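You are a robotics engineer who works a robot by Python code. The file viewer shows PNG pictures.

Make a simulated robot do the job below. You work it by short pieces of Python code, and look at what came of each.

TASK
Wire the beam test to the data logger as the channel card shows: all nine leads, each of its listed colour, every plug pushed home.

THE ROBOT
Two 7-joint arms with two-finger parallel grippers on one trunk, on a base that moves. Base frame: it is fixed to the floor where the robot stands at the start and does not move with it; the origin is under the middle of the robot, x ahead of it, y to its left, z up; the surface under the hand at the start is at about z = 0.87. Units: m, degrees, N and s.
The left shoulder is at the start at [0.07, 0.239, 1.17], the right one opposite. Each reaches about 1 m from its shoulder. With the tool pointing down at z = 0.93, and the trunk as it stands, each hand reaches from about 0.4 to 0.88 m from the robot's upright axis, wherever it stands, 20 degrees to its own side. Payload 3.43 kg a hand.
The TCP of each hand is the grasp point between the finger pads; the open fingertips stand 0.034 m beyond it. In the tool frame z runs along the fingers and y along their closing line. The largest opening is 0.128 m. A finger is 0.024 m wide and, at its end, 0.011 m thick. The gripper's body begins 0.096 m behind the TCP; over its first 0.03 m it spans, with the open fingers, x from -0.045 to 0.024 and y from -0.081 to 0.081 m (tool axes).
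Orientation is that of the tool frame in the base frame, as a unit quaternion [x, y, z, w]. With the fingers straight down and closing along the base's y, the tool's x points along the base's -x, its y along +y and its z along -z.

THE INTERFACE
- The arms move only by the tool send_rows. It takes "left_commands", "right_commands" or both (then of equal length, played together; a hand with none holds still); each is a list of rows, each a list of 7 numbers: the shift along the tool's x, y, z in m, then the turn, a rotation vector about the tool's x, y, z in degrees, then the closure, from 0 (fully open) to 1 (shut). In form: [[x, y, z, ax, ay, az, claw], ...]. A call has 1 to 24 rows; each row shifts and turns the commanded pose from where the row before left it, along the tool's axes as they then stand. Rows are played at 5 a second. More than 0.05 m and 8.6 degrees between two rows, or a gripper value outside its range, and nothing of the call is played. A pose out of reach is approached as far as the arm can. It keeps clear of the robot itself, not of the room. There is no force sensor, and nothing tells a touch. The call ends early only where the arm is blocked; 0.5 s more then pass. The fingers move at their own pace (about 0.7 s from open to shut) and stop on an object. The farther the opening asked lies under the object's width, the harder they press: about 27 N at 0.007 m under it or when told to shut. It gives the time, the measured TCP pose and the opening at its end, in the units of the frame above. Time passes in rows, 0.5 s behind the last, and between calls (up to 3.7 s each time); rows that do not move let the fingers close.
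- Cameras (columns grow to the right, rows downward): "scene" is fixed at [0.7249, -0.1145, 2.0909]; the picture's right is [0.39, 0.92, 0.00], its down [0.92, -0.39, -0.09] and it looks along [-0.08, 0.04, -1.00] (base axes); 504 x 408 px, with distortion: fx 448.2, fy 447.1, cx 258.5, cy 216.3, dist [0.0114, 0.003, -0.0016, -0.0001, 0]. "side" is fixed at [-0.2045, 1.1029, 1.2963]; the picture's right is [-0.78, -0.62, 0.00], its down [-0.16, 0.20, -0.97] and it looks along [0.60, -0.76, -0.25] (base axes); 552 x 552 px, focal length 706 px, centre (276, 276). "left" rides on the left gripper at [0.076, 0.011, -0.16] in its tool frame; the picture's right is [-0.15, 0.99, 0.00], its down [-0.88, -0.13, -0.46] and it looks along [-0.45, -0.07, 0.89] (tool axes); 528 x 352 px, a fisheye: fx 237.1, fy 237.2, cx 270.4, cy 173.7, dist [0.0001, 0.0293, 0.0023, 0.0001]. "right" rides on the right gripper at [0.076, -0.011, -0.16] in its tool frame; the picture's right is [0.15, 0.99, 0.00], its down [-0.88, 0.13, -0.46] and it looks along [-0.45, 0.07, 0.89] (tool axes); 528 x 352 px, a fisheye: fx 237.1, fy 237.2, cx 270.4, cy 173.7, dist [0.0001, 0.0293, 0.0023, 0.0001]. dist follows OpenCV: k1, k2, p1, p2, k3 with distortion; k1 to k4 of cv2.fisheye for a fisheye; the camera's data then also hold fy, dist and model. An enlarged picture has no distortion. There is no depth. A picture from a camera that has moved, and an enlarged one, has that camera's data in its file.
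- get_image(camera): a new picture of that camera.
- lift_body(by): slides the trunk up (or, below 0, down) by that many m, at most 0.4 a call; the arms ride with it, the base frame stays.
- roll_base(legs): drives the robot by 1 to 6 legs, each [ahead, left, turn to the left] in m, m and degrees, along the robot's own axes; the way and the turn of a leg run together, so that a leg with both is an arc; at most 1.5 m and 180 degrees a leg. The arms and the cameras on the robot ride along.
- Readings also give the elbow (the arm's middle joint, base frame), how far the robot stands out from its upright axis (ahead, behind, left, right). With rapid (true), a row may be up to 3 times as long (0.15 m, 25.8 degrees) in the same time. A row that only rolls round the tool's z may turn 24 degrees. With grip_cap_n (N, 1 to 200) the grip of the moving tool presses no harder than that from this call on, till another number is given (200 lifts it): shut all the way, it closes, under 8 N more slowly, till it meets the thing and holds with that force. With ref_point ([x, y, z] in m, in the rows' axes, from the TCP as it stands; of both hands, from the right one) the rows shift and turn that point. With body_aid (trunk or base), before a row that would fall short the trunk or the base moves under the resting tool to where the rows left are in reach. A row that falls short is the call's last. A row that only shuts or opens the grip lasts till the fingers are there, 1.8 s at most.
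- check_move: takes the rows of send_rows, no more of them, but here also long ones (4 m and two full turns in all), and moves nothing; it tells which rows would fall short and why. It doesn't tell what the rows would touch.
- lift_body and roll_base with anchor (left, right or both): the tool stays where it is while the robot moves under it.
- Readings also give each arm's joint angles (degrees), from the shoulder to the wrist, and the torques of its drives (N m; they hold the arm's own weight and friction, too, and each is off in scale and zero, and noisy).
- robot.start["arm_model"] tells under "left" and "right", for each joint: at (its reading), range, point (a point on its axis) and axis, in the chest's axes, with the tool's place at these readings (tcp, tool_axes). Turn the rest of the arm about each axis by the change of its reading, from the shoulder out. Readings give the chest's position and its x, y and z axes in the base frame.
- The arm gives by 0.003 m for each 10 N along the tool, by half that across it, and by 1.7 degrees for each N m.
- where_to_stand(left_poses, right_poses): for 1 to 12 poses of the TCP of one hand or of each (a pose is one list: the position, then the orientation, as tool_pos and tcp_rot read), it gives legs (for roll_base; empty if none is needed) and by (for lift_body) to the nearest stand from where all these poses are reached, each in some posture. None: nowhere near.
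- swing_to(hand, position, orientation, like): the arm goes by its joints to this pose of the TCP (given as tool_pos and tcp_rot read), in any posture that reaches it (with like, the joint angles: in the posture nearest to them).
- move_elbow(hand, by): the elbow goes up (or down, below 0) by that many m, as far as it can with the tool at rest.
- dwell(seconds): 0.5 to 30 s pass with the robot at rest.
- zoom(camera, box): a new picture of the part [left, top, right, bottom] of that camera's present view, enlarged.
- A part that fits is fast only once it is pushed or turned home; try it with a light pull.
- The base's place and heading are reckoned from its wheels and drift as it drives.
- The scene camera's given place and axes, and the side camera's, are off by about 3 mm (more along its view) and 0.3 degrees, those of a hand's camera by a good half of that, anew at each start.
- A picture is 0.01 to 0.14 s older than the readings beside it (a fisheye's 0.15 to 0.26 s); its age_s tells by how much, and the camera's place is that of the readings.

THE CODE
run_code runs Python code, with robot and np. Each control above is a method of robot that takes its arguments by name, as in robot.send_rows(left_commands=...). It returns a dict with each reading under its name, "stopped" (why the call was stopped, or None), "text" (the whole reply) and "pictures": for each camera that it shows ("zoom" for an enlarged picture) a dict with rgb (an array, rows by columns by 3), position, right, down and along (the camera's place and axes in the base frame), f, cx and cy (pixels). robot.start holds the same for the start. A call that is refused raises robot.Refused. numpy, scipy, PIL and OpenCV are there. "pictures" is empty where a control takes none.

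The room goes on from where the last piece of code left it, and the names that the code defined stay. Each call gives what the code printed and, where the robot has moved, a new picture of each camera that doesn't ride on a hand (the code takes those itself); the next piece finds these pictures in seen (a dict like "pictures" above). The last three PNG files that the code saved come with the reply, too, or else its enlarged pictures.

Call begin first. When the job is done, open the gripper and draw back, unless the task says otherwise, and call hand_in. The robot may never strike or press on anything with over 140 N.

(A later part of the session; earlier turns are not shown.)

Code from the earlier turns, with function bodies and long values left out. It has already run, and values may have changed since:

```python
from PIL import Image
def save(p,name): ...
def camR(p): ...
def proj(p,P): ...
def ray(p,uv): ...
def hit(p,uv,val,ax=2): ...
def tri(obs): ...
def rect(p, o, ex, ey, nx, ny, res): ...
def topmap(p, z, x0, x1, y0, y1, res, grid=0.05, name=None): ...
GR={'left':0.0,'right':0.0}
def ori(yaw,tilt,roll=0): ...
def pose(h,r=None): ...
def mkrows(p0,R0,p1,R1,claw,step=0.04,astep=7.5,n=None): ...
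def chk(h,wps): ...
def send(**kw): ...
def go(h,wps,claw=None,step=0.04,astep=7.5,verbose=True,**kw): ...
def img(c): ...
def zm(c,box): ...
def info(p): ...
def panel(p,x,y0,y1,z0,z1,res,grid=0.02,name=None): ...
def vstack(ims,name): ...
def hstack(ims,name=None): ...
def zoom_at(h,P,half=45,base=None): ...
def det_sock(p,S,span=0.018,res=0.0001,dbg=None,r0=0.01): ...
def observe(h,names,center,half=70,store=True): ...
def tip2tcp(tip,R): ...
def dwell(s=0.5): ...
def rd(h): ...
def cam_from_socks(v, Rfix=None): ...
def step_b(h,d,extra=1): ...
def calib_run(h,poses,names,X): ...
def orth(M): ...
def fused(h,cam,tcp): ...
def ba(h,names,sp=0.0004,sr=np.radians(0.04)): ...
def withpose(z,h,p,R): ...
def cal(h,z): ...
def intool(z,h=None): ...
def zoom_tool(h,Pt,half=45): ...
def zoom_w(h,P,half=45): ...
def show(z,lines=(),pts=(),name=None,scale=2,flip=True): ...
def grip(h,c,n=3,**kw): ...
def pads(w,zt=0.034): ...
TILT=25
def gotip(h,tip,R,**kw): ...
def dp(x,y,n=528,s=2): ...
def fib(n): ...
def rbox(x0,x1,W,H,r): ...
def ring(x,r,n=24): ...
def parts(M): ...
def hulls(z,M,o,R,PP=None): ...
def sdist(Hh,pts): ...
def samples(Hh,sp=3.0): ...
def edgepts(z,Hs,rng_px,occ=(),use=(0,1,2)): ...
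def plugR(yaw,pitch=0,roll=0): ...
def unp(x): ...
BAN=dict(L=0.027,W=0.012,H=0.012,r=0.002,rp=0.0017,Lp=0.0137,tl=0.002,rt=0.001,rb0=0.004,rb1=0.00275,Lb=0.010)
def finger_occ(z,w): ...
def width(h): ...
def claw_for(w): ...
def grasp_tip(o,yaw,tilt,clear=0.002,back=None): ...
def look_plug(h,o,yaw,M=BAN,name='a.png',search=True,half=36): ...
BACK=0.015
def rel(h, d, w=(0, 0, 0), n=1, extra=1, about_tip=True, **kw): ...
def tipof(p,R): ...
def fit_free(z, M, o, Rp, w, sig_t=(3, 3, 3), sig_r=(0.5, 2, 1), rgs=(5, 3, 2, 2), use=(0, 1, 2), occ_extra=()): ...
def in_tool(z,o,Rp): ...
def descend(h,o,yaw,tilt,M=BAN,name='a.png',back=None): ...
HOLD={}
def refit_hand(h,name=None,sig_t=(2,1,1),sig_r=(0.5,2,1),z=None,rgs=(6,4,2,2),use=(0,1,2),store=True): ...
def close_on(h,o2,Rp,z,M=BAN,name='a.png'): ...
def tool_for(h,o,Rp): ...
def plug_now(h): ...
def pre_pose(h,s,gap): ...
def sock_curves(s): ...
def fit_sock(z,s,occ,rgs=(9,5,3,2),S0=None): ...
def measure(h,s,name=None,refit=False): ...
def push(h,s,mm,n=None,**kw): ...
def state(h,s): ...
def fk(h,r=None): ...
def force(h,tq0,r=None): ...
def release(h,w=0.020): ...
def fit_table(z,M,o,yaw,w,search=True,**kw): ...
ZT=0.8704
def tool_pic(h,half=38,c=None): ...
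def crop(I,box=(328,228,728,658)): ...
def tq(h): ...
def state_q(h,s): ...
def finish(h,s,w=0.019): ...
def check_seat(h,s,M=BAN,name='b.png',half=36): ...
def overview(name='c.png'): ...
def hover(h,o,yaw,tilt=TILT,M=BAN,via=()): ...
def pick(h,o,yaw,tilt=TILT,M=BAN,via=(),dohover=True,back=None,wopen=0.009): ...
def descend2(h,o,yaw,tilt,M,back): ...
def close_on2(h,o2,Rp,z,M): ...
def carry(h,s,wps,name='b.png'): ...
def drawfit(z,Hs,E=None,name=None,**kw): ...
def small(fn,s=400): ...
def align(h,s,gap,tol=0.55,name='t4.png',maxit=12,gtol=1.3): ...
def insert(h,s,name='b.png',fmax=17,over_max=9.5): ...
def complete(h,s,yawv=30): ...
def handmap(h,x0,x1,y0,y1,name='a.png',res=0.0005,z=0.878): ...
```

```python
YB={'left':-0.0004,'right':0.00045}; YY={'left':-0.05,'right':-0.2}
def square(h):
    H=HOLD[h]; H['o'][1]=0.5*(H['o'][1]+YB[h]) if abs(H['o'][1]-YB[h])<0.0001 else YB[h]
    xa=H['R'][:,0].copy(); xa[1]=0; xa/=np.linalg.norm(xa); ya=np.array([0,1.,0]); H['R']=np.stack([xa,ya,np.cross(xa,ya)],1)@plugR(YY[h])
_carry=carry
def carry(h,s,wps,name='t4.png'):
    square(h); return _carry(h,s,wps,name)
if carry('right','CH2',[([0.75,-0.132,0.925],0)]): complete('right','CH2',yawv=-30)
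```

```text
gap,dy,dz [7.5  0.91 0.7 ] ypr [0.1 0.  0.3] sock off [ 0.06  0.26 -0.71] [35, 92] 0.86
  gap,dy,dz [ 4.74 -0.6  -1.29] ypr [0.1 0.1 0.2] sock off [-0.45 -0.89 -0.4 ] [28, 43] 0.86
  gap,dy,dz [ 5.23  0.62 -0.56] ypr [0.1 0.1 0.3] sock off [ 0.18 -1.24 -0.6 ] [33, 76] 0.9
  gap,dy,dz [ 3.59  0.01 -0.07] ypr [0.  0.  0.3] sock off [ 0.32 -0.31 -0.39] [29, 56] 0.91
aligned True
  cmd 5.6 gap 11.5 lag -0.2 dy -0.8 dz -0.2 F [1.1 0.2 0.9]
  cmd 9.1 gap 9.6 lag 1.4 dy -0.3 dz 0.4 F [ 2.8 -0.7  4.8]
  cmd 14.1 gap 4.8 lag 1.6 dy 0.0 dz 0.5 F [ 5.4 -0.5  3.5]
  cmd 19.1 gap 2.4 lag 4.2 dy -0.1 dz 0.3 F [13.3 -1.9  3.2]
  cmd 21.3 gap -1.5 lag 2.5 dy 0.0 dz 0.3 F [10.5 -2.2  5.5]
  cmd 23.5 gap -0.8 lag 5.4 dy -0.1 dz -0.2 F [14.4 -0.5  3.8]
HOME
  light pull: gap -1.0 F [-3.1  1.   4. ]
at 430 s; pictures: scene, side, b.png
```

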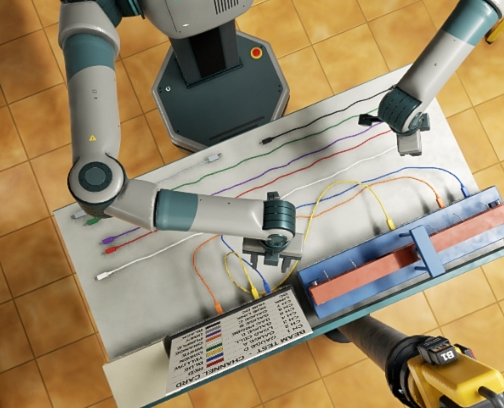

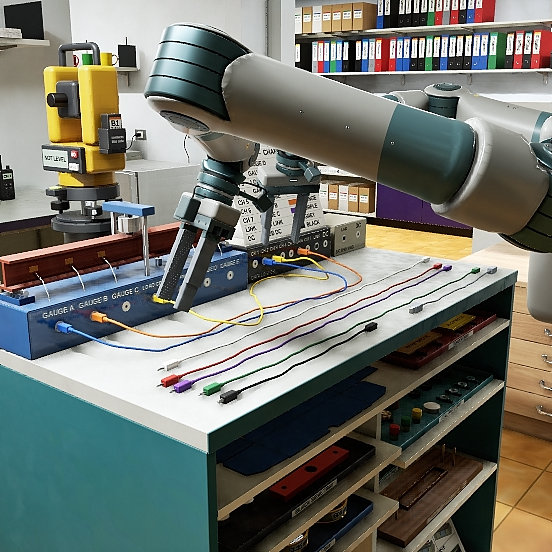

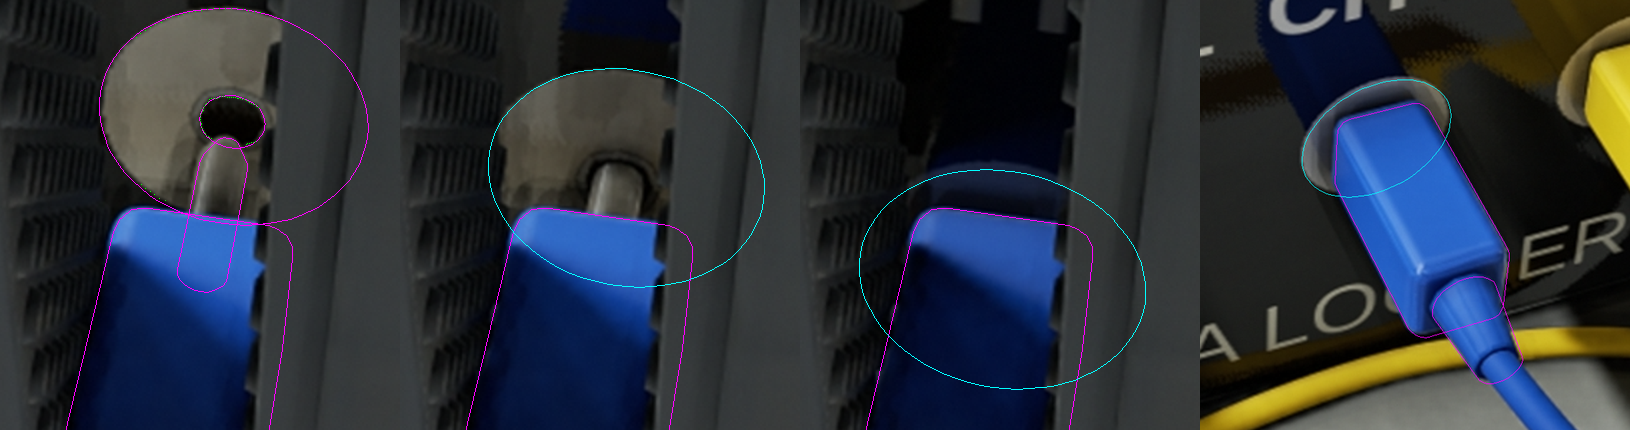

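```python
go('right',[(tip2tcp([0.68,-0.2,1.0],ori(-30,TILT)),ori(-30,TILT)),(tip2tcp([0.62,-0.48,0.98],ori(-80,TILT)),ori(-80,TILT))],verbose=False)
pick('left',[0.584,0.397],90)
if carry('left','SP',[([0.58,0.35,0.95],60),([0.60,0.25,0.96],20),([0.66,0.165,0.955],0),([0.72,0.158,0.935],0)]): complete('left','SP')
```

```text
plug [0.5838 0.3966 0.8764] 91.1 n 227 inl 0.95
  top colour [255. 255. 255.]
  2nd look [0.5841 0.3968 0.8763] 91.2 inl 0.94 240
  err along,side,up [ 1.3  1.  -6.1] plug z 0.8758 inl 0.97 241
  err along,side,up [-0.5 -0.4 -1.3] plug z 0.8762 inl 0.98 244
  err along,side,up [-0.5 -0.3 -0.5] plug z 0.8763 inl 0.98 243
  width 0.0108
  in hand o [-12.6  -0.1  41.7] dx [ 0.24  0.26 -0.05  0.02  0.65  0.59] sd [0.25 0.03 0.22 0.29 0.19 0.05] ypr [91.6 -0.7 -0.2] inl 0.98 111
  in hand o [-12.6  -0.2  41.8] dx [ 0.02 -0.03 -0.05  0.04  0.11 -0.03] sd [0.25 0.03 0.21 0.29 0.17 0.05] ypr [91.7 -0.8 -0.2] inl 0.99 111
  gap,dy,dz [ 7.14  0.61 -1.08] ypr [-0.  -0.1  0.1] sock off [-0.16 -0.3  -0.63] [37, 64] 0.99
  gap,dy,dz [ 3.64 -0.45  0.22] ypr [-0. -0.  0.] sock off [-0.21 -0.63 -0.52] [30, 76] 0.99
aligned True
  cmd 5.6 gap 11.8 lag 0.1 dy 0.7 dz -1.0 F [ 0.2 -0.4  3.2]
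  cmd 9.1 gap 9.1 lag 0.9 dy 0.4 dz 0.4 F [1.8 0.5 3.2]
  cmd 14.1 gap 6.3 lag 3.1 dy 0.3 dz 0.2 F [2.7 1.  3.7]
  cmd 19.1 gap 3.4 lag 5.2 dy 1.0 dz -0.6 F [8.6 0.7 1.9]
  cmd 21.3 gap -0.9 lag 3.1 dy 0.8 dz 0.4 F [6.3 0.2 1.6]
  cmd 23.5 gap -0.4 lag 5.8 dy 0.8 dz 0.8 F [10.3  0.4  3.8]
HOME
  light pull: gap -0.8 F [-3.4 -0.3  4.4]
at 472 s; pictures: scene, side, a.png, b.png
```

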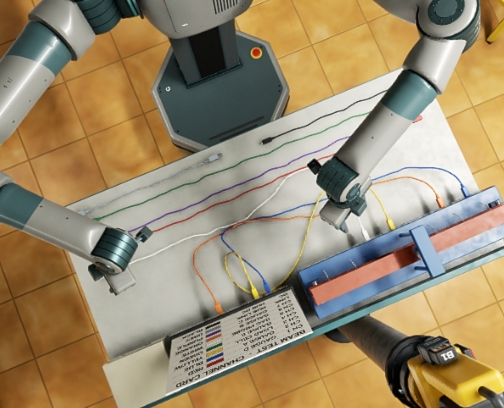

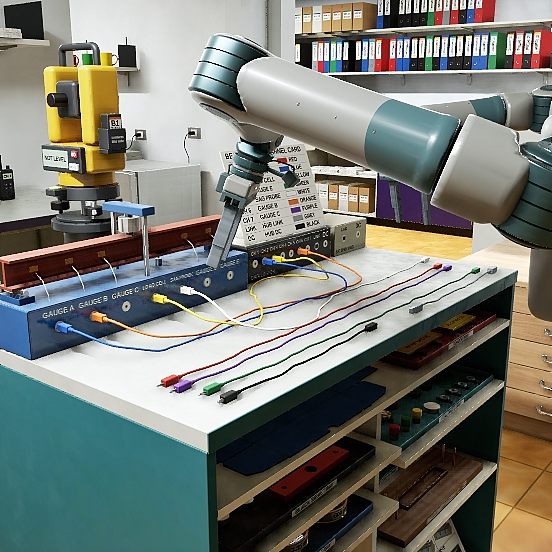

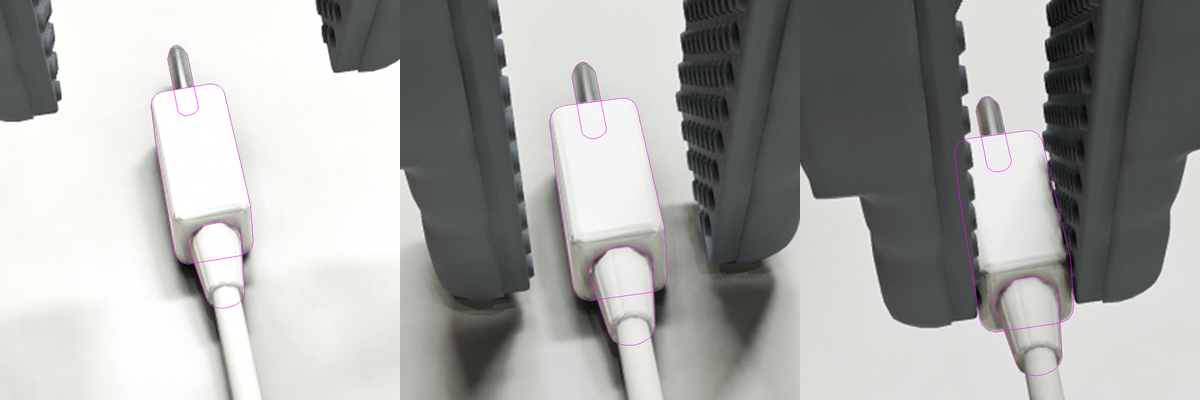

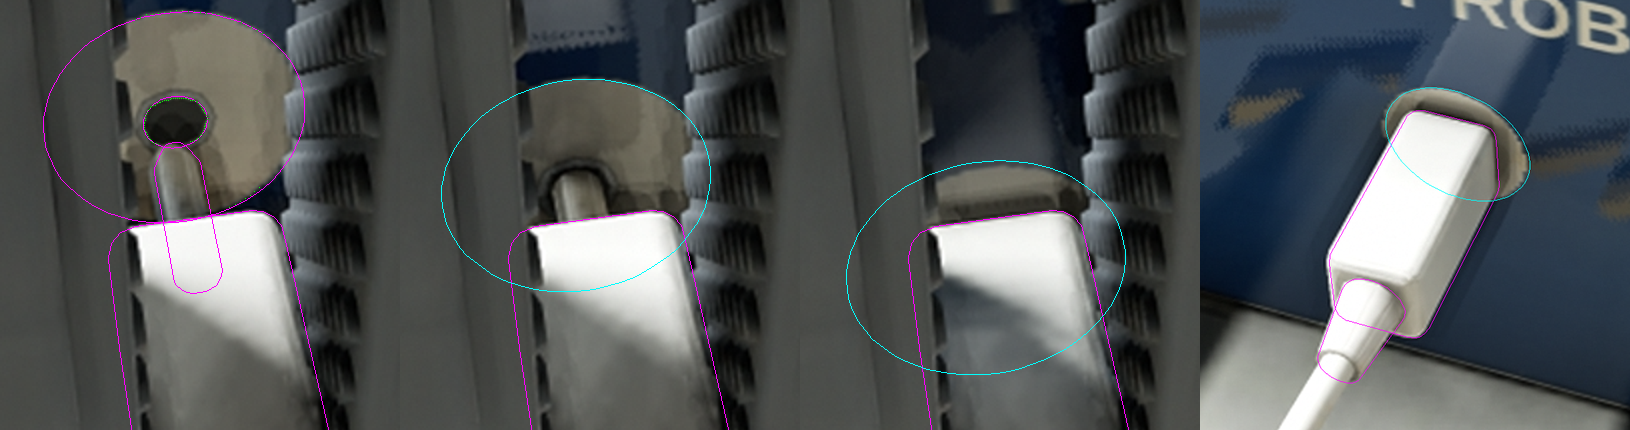

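```python
go('left',[(tip2tcp([0.62,0.25,1.0],ori(45,TILT)),ori(45,TILT)),(tip2tcp([0.54,0.40,0.97],ori(85,TILT)),ori(85,TILT))],verbose=False)
pick('right',[0.601,-0.542],-90)
if carry('right','CH5',[([0.59,-0.48,0.95],-65),([0.59,-0.36,0.96],-25),([0.63,-0.25,0.96],0),([0.72,-0.234,0.945],0),([0.755,-0.234,0.925],0)]): complete('right','CH5',yawv=-25)
```

```text
plug [ 0.6022 -0.5396  0.8764] -89.0 n 216 inl 0.93
  top colour [227. 230. 231.]
  2nd look [ 0.6016 -0.538   0.8763] -89.0 inl 0.84 245
  err along,side,up [ 1.7  0.3 -4.9] plug z 0.8757 inl 0.92 232
  err along,side,up [-0.5 -0.9 -0.9] plug z 0.8759 inl 0.93 235
  err along,side,up [-0.3  1.3  0.7] plug z 0.8757 inl 0.92 234
  err along,side,up [-0.3  1.1 -0.3] plug z 0.8757 inl 0.92 233
  width 0.0108
  in hand o [-13.1   0.9  41.7] dx [ 0.43  0.42 -0.05 -0.03  0.19  0.28] sd [0.26 0.03 0.22 0.29 0.23 0.06] ypr [-88.8  -0.2  -0.1] inl 0.88 91
  in hand o [-13.2   0.9  41.8] dx [ 0.09  0.04 -0.07 -0.02  0.05  0.12] sd [0.26 0.03 0.21 0.29 0.23 0.06] ypr [-88.7  -0.2  -0.2] inl 0.86 86
  gap,dy,dz [6.67 0.46 2.68] ypr [-0.1 -0.   0.2] sock off [-0.51 -1.11 -0.6 ] [38, 82] 0.89
  gap,dy,dz [ 3.54 -0.67 -0.25] ypr [-0.  -0.1  0.3] sock off [ 0.62  0.23 -0.58] [28, 46] 0.86
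  gap,dy,dz [ 3.54 -0.67 -0.34] ypr [-0.  -0.1  0.3] sock off [ 0.61  0.14 -0.51] [28, 45] 0.91
  gap,dy,dz [ 3.54 -0.69 -0.33] ypr [-0.  -0.1  0.3] sock off [ 0.63  0.15 -0.5 ] [28, 46] 0.87
  gap,dy,dz [ 3.69 -0.44 -0.17] ypr [-0.  -0.1  0.3] sock off [ 0.59  0.21 -0.53] [29, 51] 0.89
aligned True
  cmd 5.7 gap 12.2 lag 0.5 dy 0.4 dz -0.0 F [ 0.2 -0.1  0.6]
  cmd 9.2 gap 9.5 lag 1.3 dy 0.9 dz 0.2 F [ 4.5 -0.9  0.7]
  cmd 14.2 gap 5.8 lag 2.6 dy 0.4 dz -0.3 F [ 7.  -1.3  2.4]
  cmd 19.2 gap 1.5 lag 3.3 dy -0.3 dz 0.4 F [ 8.6 -2.2  3.3]
  cmd 21.4 gap 0.1 lag 4.1 dy 0.1 dz 0.6 F [ 9.  -1.7  3. ]
  cmd 23.6 gap 0.0 lag 6.2 dy 0.4 dz 0.4 F [15.8 -1.9  3.2]
HOME
  light pull: gap -0.4 F [-1.  -2.4  0.4]
at 522 s; pictures: scene, side, a.png, b.png
```

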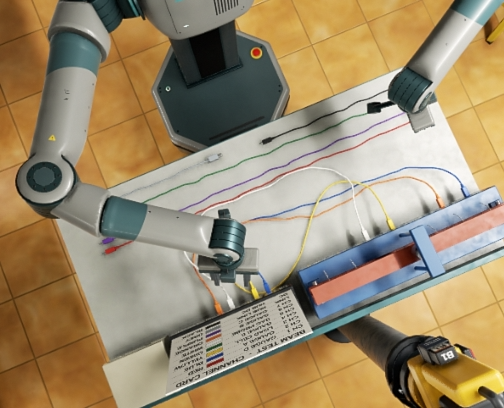

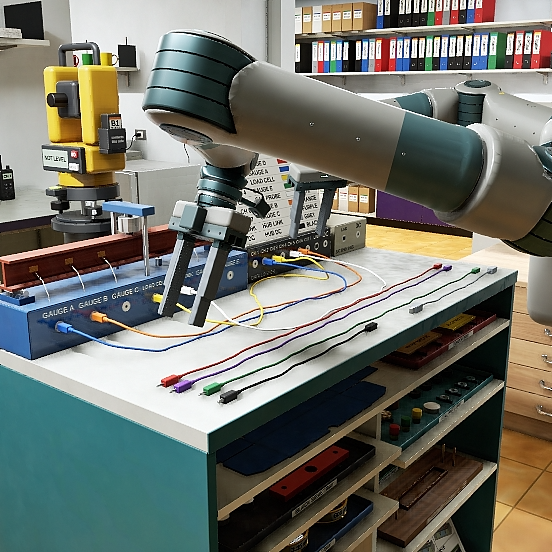

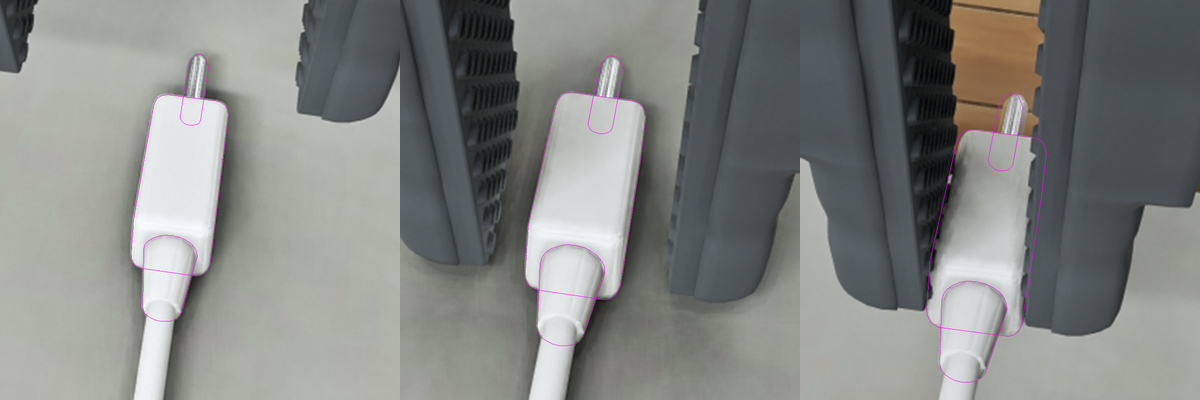

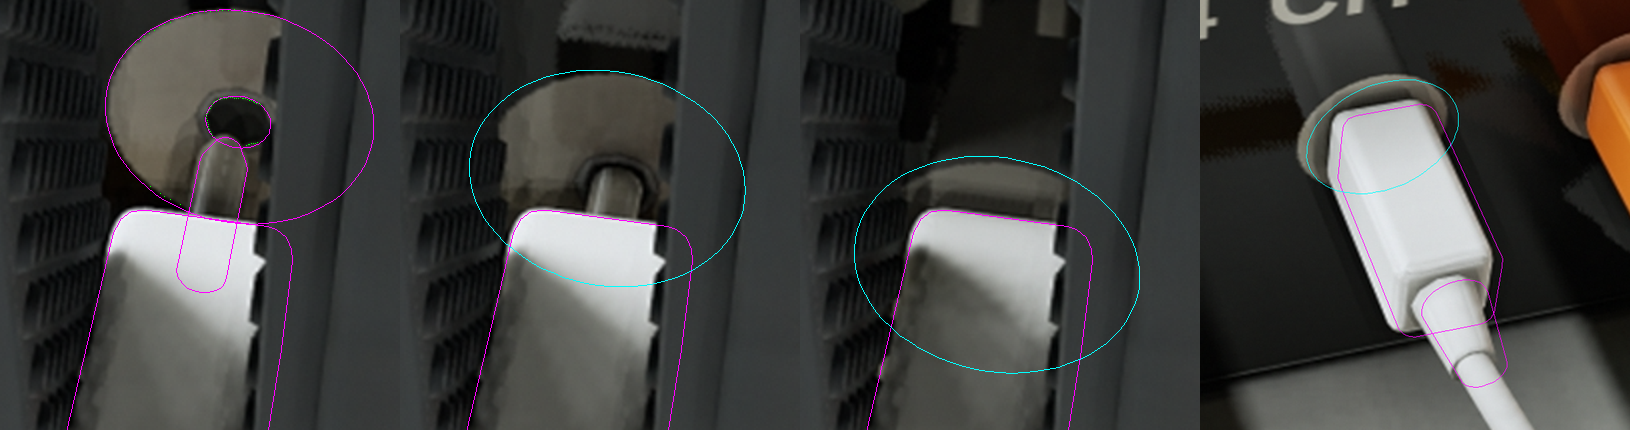

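```python
go('right',[(tip2tcp([0.68,-0.26,1.0],ori(-30,TILT)),ori(-30,TILT)),(tip2tcp([0.56,-0.46,0.98],ori(-80,TILT)),ori(-80,TILT))],verbose=False)
pick('left',[0.538,0.441],90,wopen=0.008)
if carry('left','D',[([0.54,0.38,0.96],65),([0.56,0.24,0.97],25),([0.62,0.11,0.965],0),([0.72,0.086,0.94],0)]): complete('left','D')
```

```text
plug [0.5366 0.4416 0.8764] 90.5 n 223 inl 0.97
  top colour [227. 157. 151.]
  2nd look [0.5369 0.4415 0.8763] 90.5 inl 0.96 244
  err along,side,up [ 1.8 -0.1 -6.2] plug z 0.8756 inl 0.98 243
  err along,side,up [-0.6 -1.2 -0.4] plug z 0.8756 inl 0.99 246
  width 0.0109
  in hand o [-13.   -0.5  41.6] dx [ 0.59 -0.13  0.03 -0.02  0.   -0.42] sd [0.25 0.03 0.22 0.29 0.17 0.05] ypr [90.3  0.   0.2] inl 0.98 113
  in hand o [-13.1  -0.5  41.7] dx [ 0.13  0.04 -0.01 -0.02 -0.01  0.07] sd [0.24 0.02 0.21 0.29 0.17 0.04] ypr [90.3  0.   0.3] inl 0.98 110
  gap,dy,dz [ 7.27 -1.54  2.9 ] ypr [-0.1  0.1 -0.3] sock off [-0.87  0.89 -0.6 ] [37, 91] 0.98
  gap,dy,dz [4.3  1.18 0.11] ypr [ 0.   0.1 -0.4] sock off [-0.51 -0.06 -0.64] [38, 52] 0.96
  gap,dy,dz [ 4.63  0.13 -0.8 ] ypr [ 0.   0.1 -0.3] sock off [-0.28 -0.54 -0.4 ] [33, 62] 0.97
  gap,dy,dz [4.58 0.05 0.4 ] ypr [-0.   0.  -0.3] sock off [-0.02 -0.2  -0.44] [37, 79] 0.98
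aligned True
  cmd 6.6 gap 11.4 lag -0.3 dy 1.3 dz 0.0 F [ 0.1 -0.3 -0.4]
  cmd 10.1 gap 9.1 lag 0.9 dy 0.1 dz -0.0 F [ 3.9 -0.4 -1.8]
  cmd 15.1 gap 4.8 lag 1.6 dy 0.6 dz 0.1 F [ 6.3 -0.8 -2.6]
  cmd 20.1 gap 1.6 lag 3.4 dy 1.1 dz -0.0 F [ 6.3  0.  -1.3]
  cmd 22.3 gap -0.8 lag 3.2 dy 0.2 dz -0.4 F [ 6.6 -0.2 -1.6]
  cmd 24.5 gap -1.0 lag 5.2 dy 0.4 dz -0.0 F [10.9 -0.4 -2.2]
HOME
  light pull: gap -1.1 F [1.7 0.4 0. ]
at 566 s; pictures: scene, side, a.png, b.png
```

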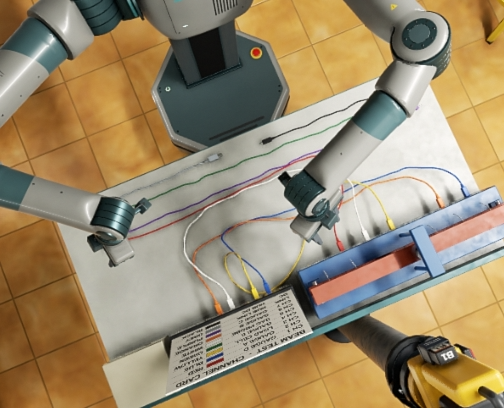

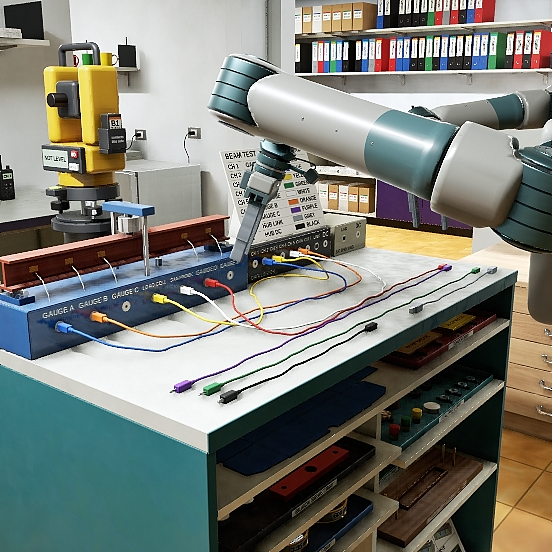

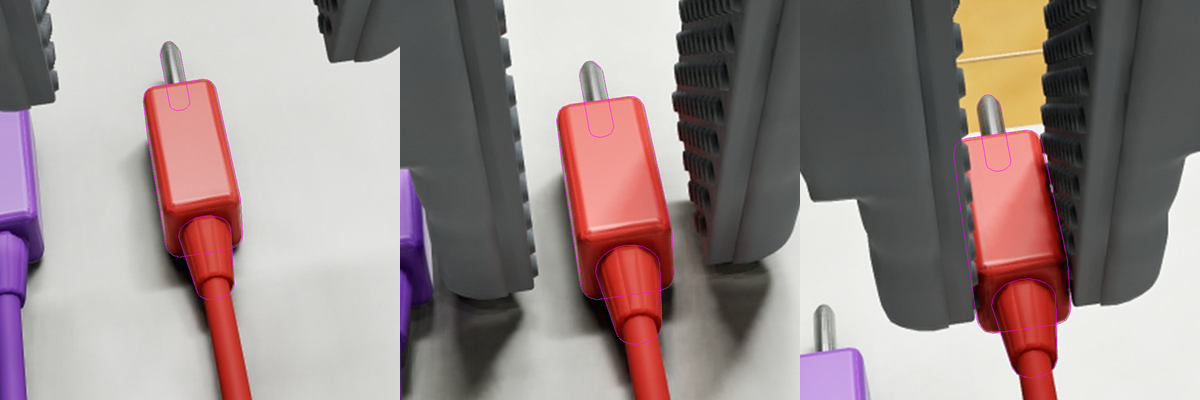

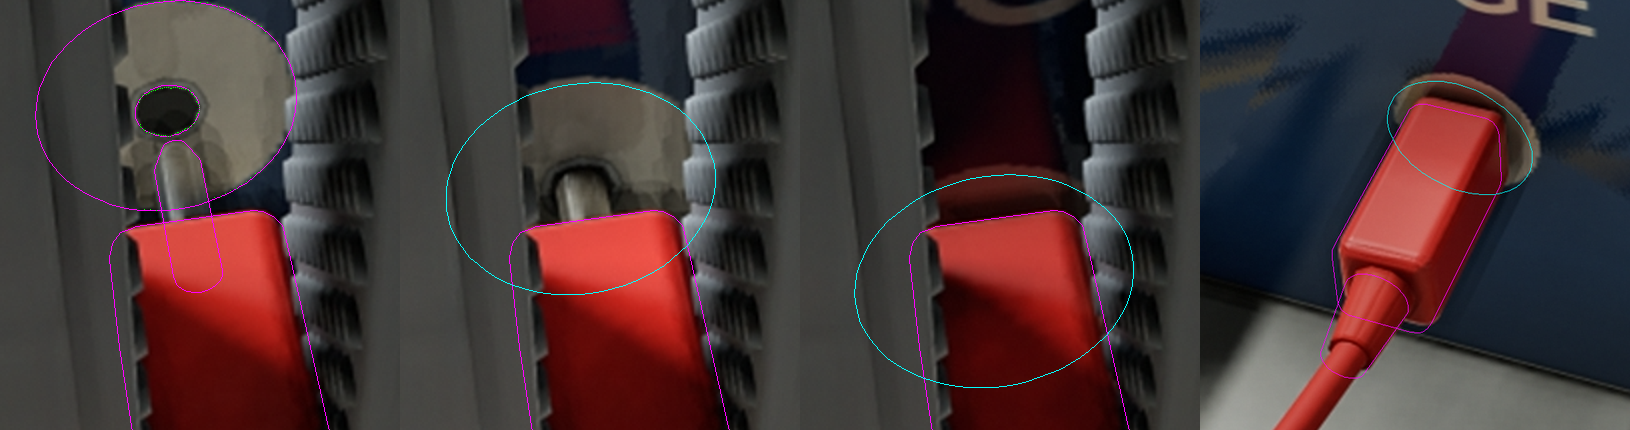

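```python
SIDE=[0.0]
def grasp_tip(o,yaw,tilt,clear=0.002,back=None):
    Rp=plugR(yaw); t=np.asarray(o)-Rp[:,0]*(back or BACK)+Rp[:,1]*SIDE[0]; t[2]=ZT+clear+0.012*np.sin(np.radians(tilt)); return t
def pick(h,o,yaw,tilt=TILT,M=BAN,via=(),dohover=True,back=None,wopen=0.009,side=0.0,ltol=0.0015):
    SIDE[0]=side
    if dohover: o,yaw=hover(h,o,yaw,tilt,M,via)
    GR[h]=claw_for(M['W']+wopen); R=ori(yaw,tilt); up=M['H']+0.003
    gotip(h,grasp_tip(o,yaw,tilt,back=back)+[0,0,up+0.002],R,step=0.008,astep=2.5,verbose=False); dwell(0.6)
    for it in range(5):
        z=zoom_tool(h,[0,0,0.04],38)
        o1,Rp,inf=fit_free(z,M,o,plugR(yaw),width(h),sig_t=(3,3,0.1),sig_r=(0.1,0.1,3),rgs=(12,8,5,3,2)); yaw=np.degrees(np.arctan2(Rp[1,0],Rp[0,0]))
        e=grasp_tip(o1,yaw,tilt,back=back)+[0,0,up]-tipof(*z['tool'])
        print('  2nd look',o1,round(yaw,1),'inl',round(inf['inl'],2),inf['n'],np.round(Rp.T@e*1000,1))
        if inf['inl']<0.72: drawfit(z,inf['H'],inf['E'],'t2.png'); hstack([small('t1.png'),small('t2.png')],'a.png'); raise Exception('poor fit above the plug')
        if abs((Rp.T@e)[1])<ltol: break
        rel(h,e*[0.7,0.7,0]); dwell(0.5)
    o2,Rp,z,ok=descend2(h,o1,yaw,tilt,M,back); SIDE[0]=0
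    if not ok: hstack([small('t1.png'),small('t2.png')],'a.png'); raise Exception('descend not ok')
    close_on2(h,o2,Rp,z,M)
    if not(M['W']-0.003<width(h)<M['W']+0.001): raise Exception('bad width')
    rel(h,[0,0,0.04],n=3); dwell(0.5)
    z,inf=refit_hand(h,'t3.png',sig_t=(0.7,0.5,0.25),sig_r=(0.3,0.5,0.5))
    hstack([small('t1.png'),small('t2.png'),small('t3.png')],'a.png')
    if inf['inl']<0.7: raise Exception('poor in-hand fit')
go('left',[(tip2tcp([0.60,0.2,1.0],ori(45,TILT)),ori(45,TILT)),(tip2tcp([0.51,0.40,0.97],ori(85,TILT)),ori(85,TILT))],verbose=False)
pick('right',[0.545,-0.495],-90,wopen=0.0065,side=0.001,ltol=0.0007)
go('right',[tool_for('right',p,plugR(y)) for p,y in [([0.53,-0.42,0.96],-70),([0.53,-0.27,0.975],-30),([0.58,-0.12,0.975],0),([0.66,-0.095,0.965],0),([0.72,-0.097,0.95],0)]],step=0.02,astep=5); dwell(0.6)
save(zm('side',[230,215,400,330]),'b.png')
```

```text
plug [ 0.5343 -0.498   0.8764] -89.5 n 201 inl 0.69
  top colour [196.  53.  45.]
  2nd look [ 0.5326 -0.498   0.8763] -92.2 inl 0.85 195 [ 2.4 -1.5 -1.9]
  2nd look [ 0.5346 -0.4979  0.8764] -90.5 inl 0.73 187 [ 1.7  1.4 -0.7]
  2nd look [ 0.533  -0.4981  0.8763] -92.3 inl 0.85 209 [ 0.5 -1.9 -1.9]
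  2nd look [ 0.5333 -0.4972  0.8764] -91.3 inl 0.64 192 [-1.9  0.4 -0.2]
Traceback (most recent call last):
  File "code46", line 27, in <module>
    pick('right',[0.545,-0.495],-90,wopen=0.0065,side=0.001,ltol=0.0007)
    ~~~~^^^^^^^^^^^^^^^^^^^^^^^^^^^^^^^^^^^^^^^^^^^^^^^^^^^^^^^^^^^^^^^^
  File "code46", line 15, in pick
    if inf['inl']<0.72: drawfit(z,inf['H'],inf['E'],'t2.png'); hstack([small('t1.png'),small('t2.png')],'a.png'); raise Exception('poor fit above the plug')
                                                                                                                  ^^^^^^^^^^^^^^^^^^^^^^^^^^^^^^^^^^^^^^^^^^
Exception: poor fit above the plug
at 576 s; pictures: scene, side, a.png
```

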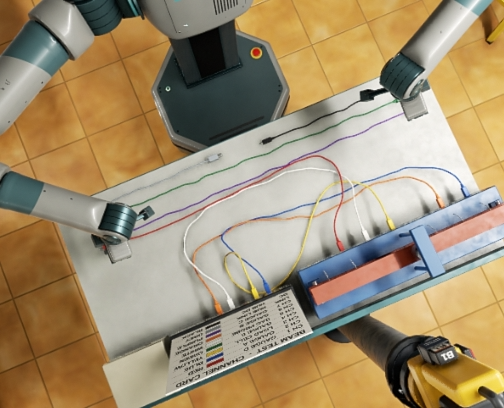

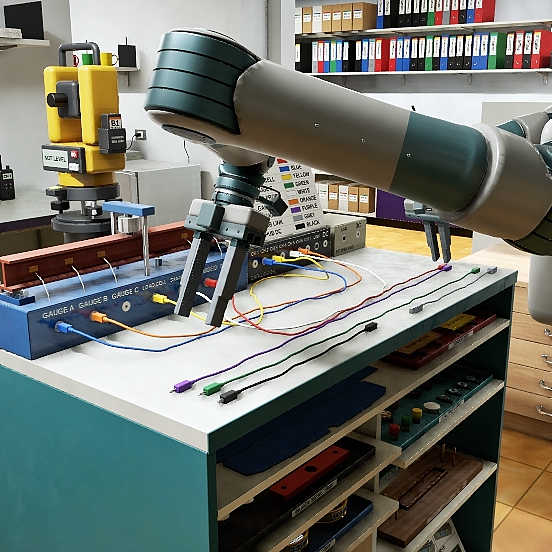

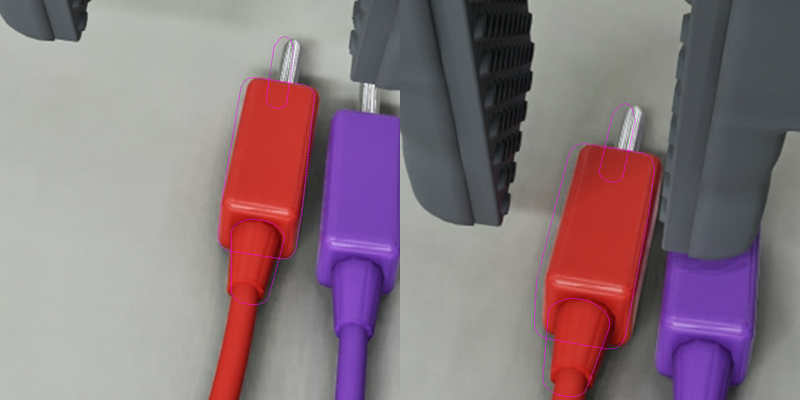

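```python
SIDE[0]=0
rel('right',[0,0,0.03],n=2); grip('right',0.45,3)
gotip('right',[0.535,-0.44,0.945],ori(-90,15)); dwell(0.6)
z=zoom_w('right',[0.53,-0.44,0.875],90); topmap(z,0.874,0.46,0.60,-0.54,-0.33,0.0002,grid=0.01,name='a.png')
overview('b.png')
```

```text
right at [ 0.5356 -0.4334  0.9788] err mm [ 0.6 -2.2  1. ] deg [ 0.06 -0.19 -0.22] w 0.0702 t 578.9
at 579 s; pictures: scene, side, a.png, b.png
```

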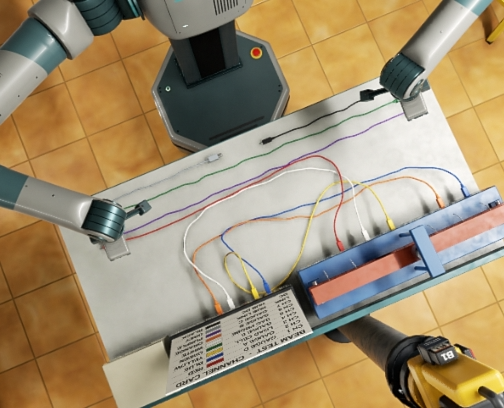

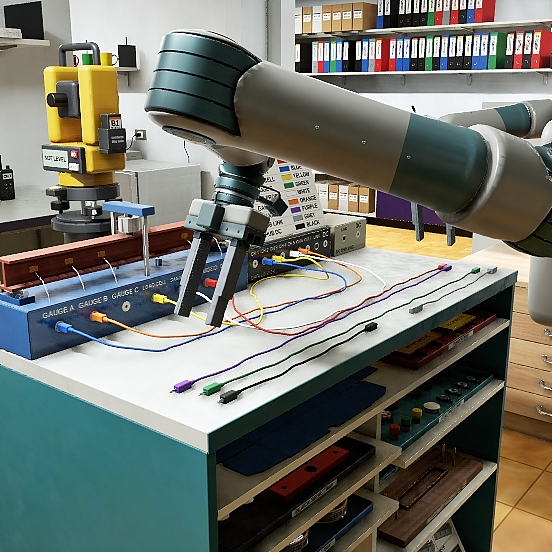

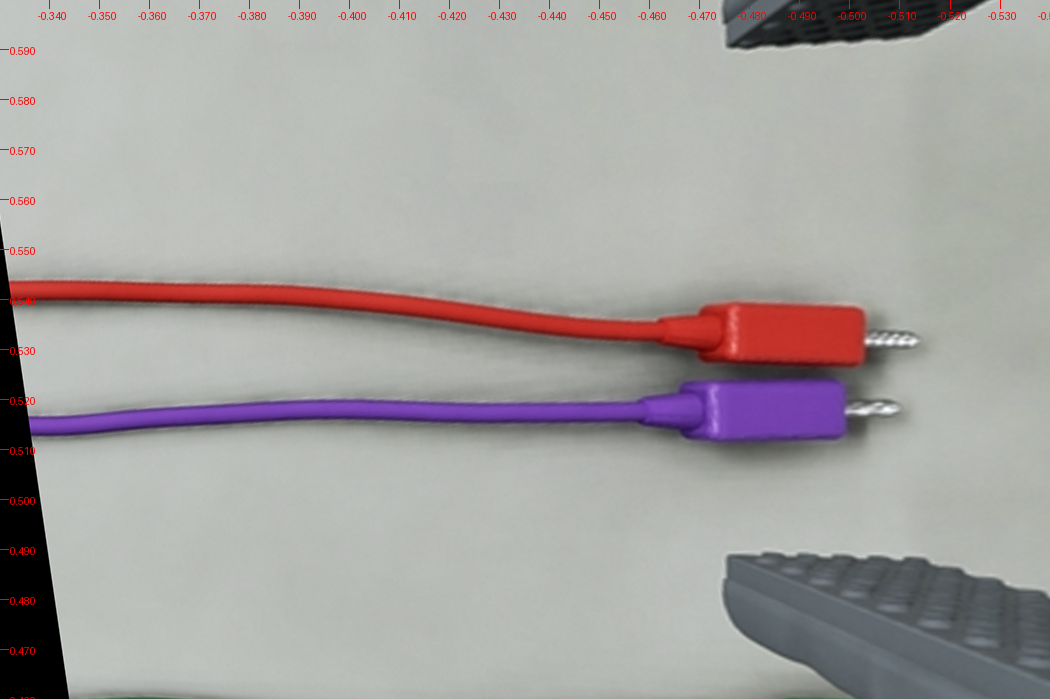

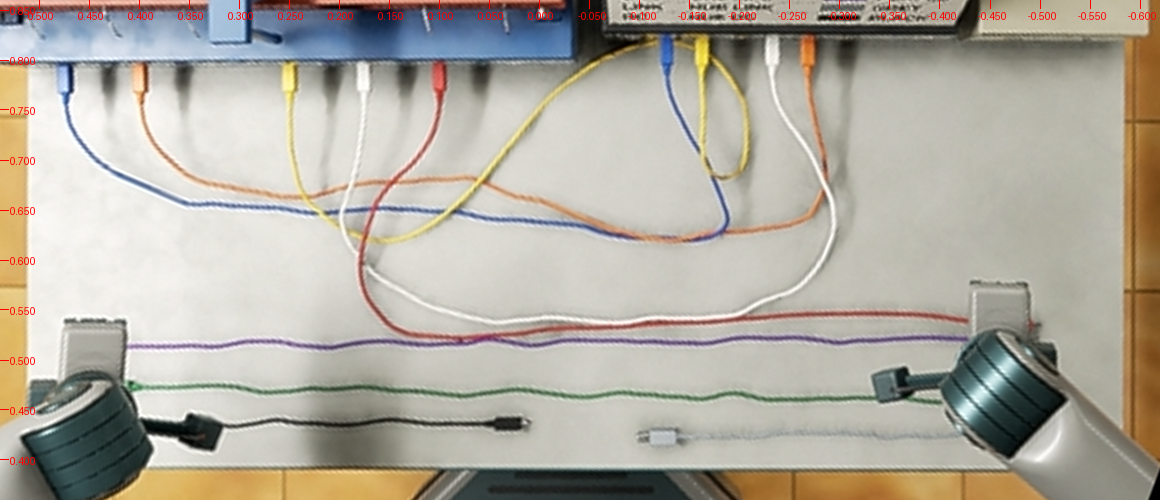

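```python
def fpose(h):
    p=cal(h,img(h)); return p['tool']
def fine(h,tip,tol=0.0008,n=4):
    for i in range(n):
        e=np.asarray(tip)-tipof(*fpose(h))
        if np.abs(e).max()<tol: break
        rel(h,e*0.8,n=int(max(1,np.ceil(np.linalg.norm(e)/0.004)))); dwell(0.5)
    print('  fine err',np.round(e*1000,1))
GR['right']=claw_for(0.012)
gotip('right',[0.5425,-0.395,0.895],ori(-96,0),step=0.015); dwell(0.5)
fine('right',[0.5425,-0.395,0.882])
z=zoom_tool('right',[0,0,0.036],45); show(z,name='a.png',scale=1)
fine('right',[0.5425,-0.395,ZT+0.0005])
z=zoom_tool('right',[0,0,0.036],45); I1=show(z,scale=1)
grip('right',1.0,4,grip_cap_n=12); dwell(0.5); print(width('right'))
z=zoom_tool('right',[0,0,0.036],45); hstack([Image.open('a.png'),I1,show(z,scale=1)],'a.png')
```

```text
right at [ 0.5439 -0.3932  0.9283] err mm [ 1.4  1.8 -0.7] deg [-0.57 -0.05 -0.  ] w 0.0121 t 580.9
  fine err [-0.6 -0.6  0.3]
  fine err [ 0.2  0.3 -1. ]
0.0036
at 591 s; pictures: scene, side, a.png
```

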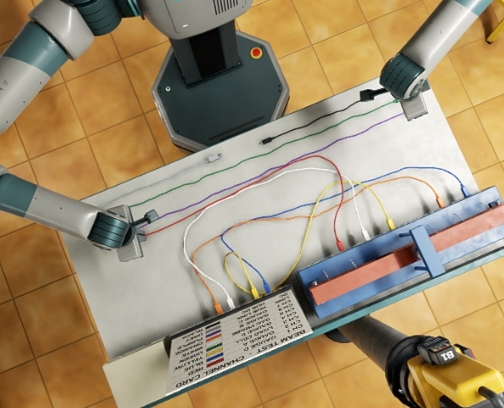

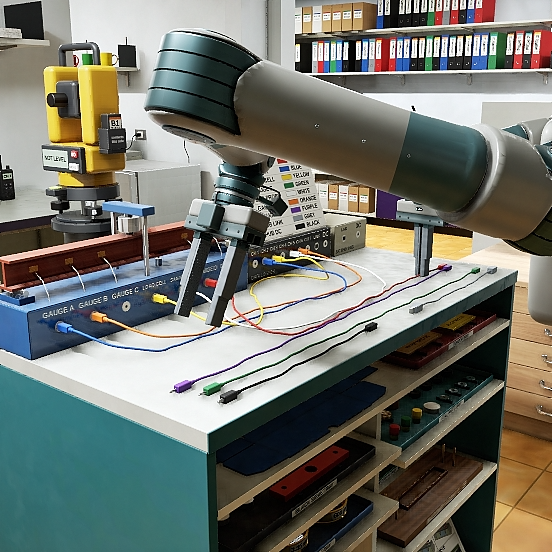

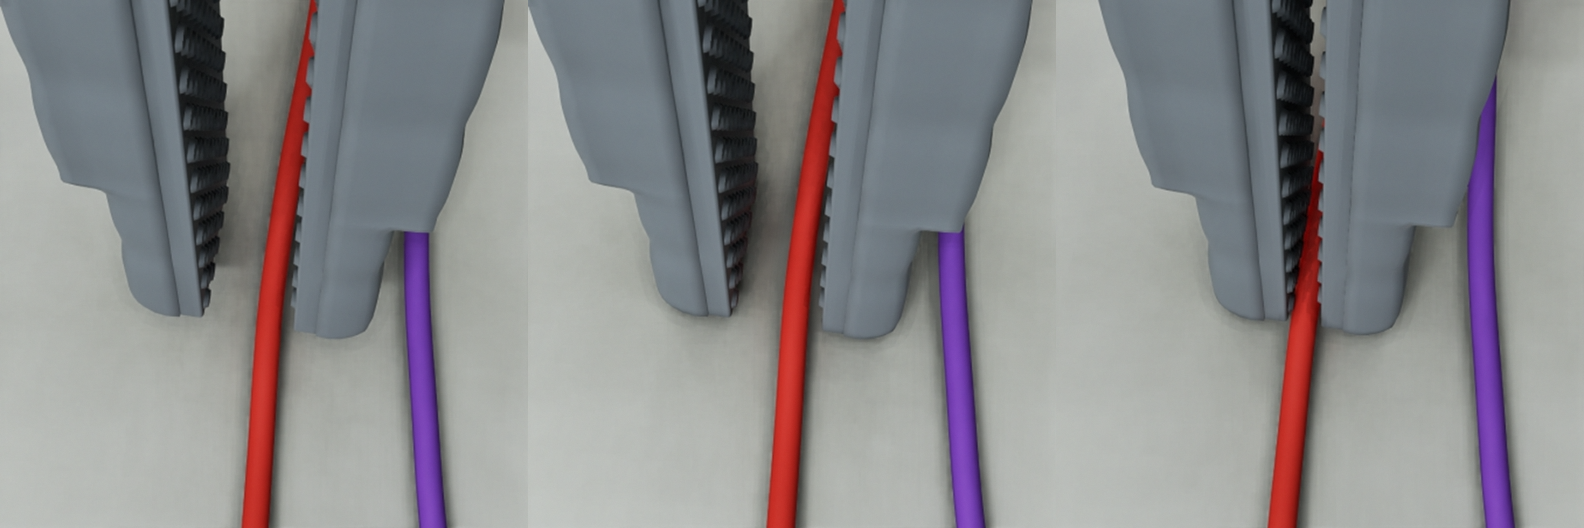

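```python
rel('right',[0.01,0.004,0.012],w=(0,0,8),n=3,extra=0); rel('right',[0.05,0.016,0.0],w=(0,0,8),n=6); rel('right',[0,0,-0.009],n=3); dwell(0.5)
grip('right',claw_for(0.016),4,grip_cap_n=200); rel('right',[0,0,0.05],n=3); grip('right',0.45,3)
gotip('right',[0.57,-0.44,0.945],ori(-90,15)); dwell(0.6)
z=zoom_w('right',[0.56,-0.44,0.875],90); topmap(z,0.877,0.49,0.63,-0.54,-0.33,0.0002,grid=0.01,name='a.png')
```

```text
right at [ 0.5666 -0.4272  0.975 ] err mm [-3.4  4.  -2.8] deg [ 0.22 -0.15  0.1 ] w 0.0699 t 600.3
at 601 s; pictures: scene, side, a.png
```

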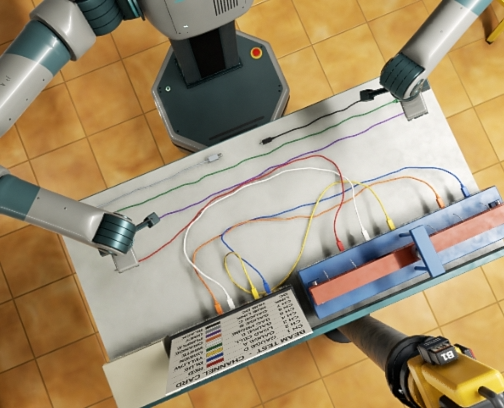

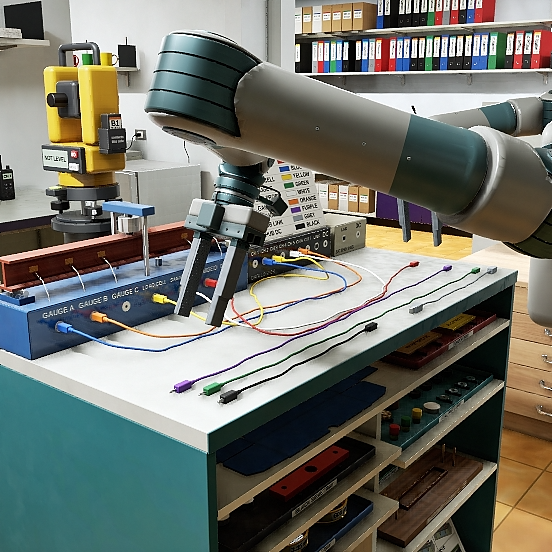

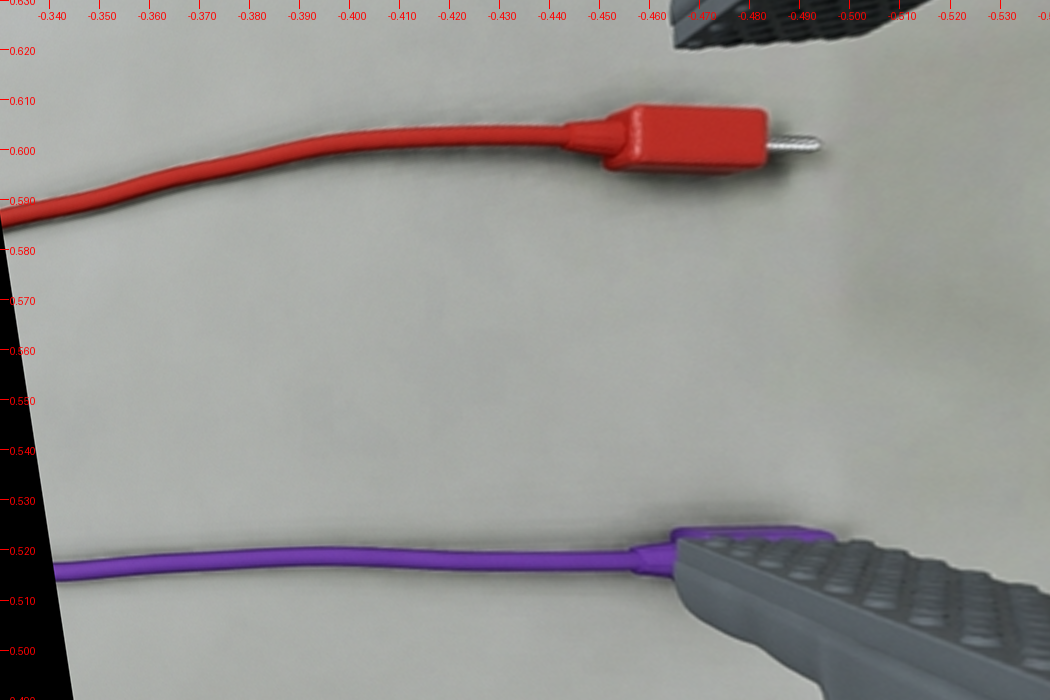

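```python
pick('right',[0.6015,-0.481],-92)
go('right',[tool_for('right',p,plugR(y)) for p,y in [([0.55,-0.42,0.96],-75),([0.52,-0.27,0.975],-30),([0.57,-0.12,0.975],0),([0.66,-0.095,0.965],0),([0.72,-0.097,0.95],0)]],step=0.02,astep=5); dwell(0.6)
save(zm('side',[230,215,400,330]),'b.png')
```

```text
plug [ 0.6013 -0.4798  0.8764] -92.1 n 214 inl 0.77
  top colour [186.  49.  41.]
  2nd look [ 0.6017 -0.4801  0.8762] -92.1 inl 0.83 230 [-0.9  2.5 -4.7]
  2nd look [ 0.6015 -0.4804  0.8762] -92.2 inl 0.88 229 [ 0.4  0.9 -3.6]
  err along,side,up [ 0.   1.1 -7. ] plug z 0.8758 inl 0.95 232
  err along,side,up [-0.3 -1.2  0.4] plug z 0.8756 inl 0.94 233
  width 0.011
  in hand o [-13.3   0.4  41.1] dx [ 0.29 -0.05 -0.06 -0.04  0.54 -0.13] sd [0.26 0.03 0.22 0.29 0.21 0.06] ypr [-92.1  -0.6  -0.1] inl 0.82 92
  in hand o [-13.3   0.4  41. ] dx [-0.02 -0.03  0.03 -0.02  0.09 -0.05] sd [0.26 0.03 0.21 0.29 0.22 0.06] ypr [-92.   -0.6  -0.1] inl 0.83 87
right at [ 0.6889 -0.0992  0.979 ] err mm [-1.2 -1.7 -2.1] deg [ 0.15 -0.13 -0.02] w 0.011 t 619.9
at 621 s; pictures: scene, side, a.png, b.png
```

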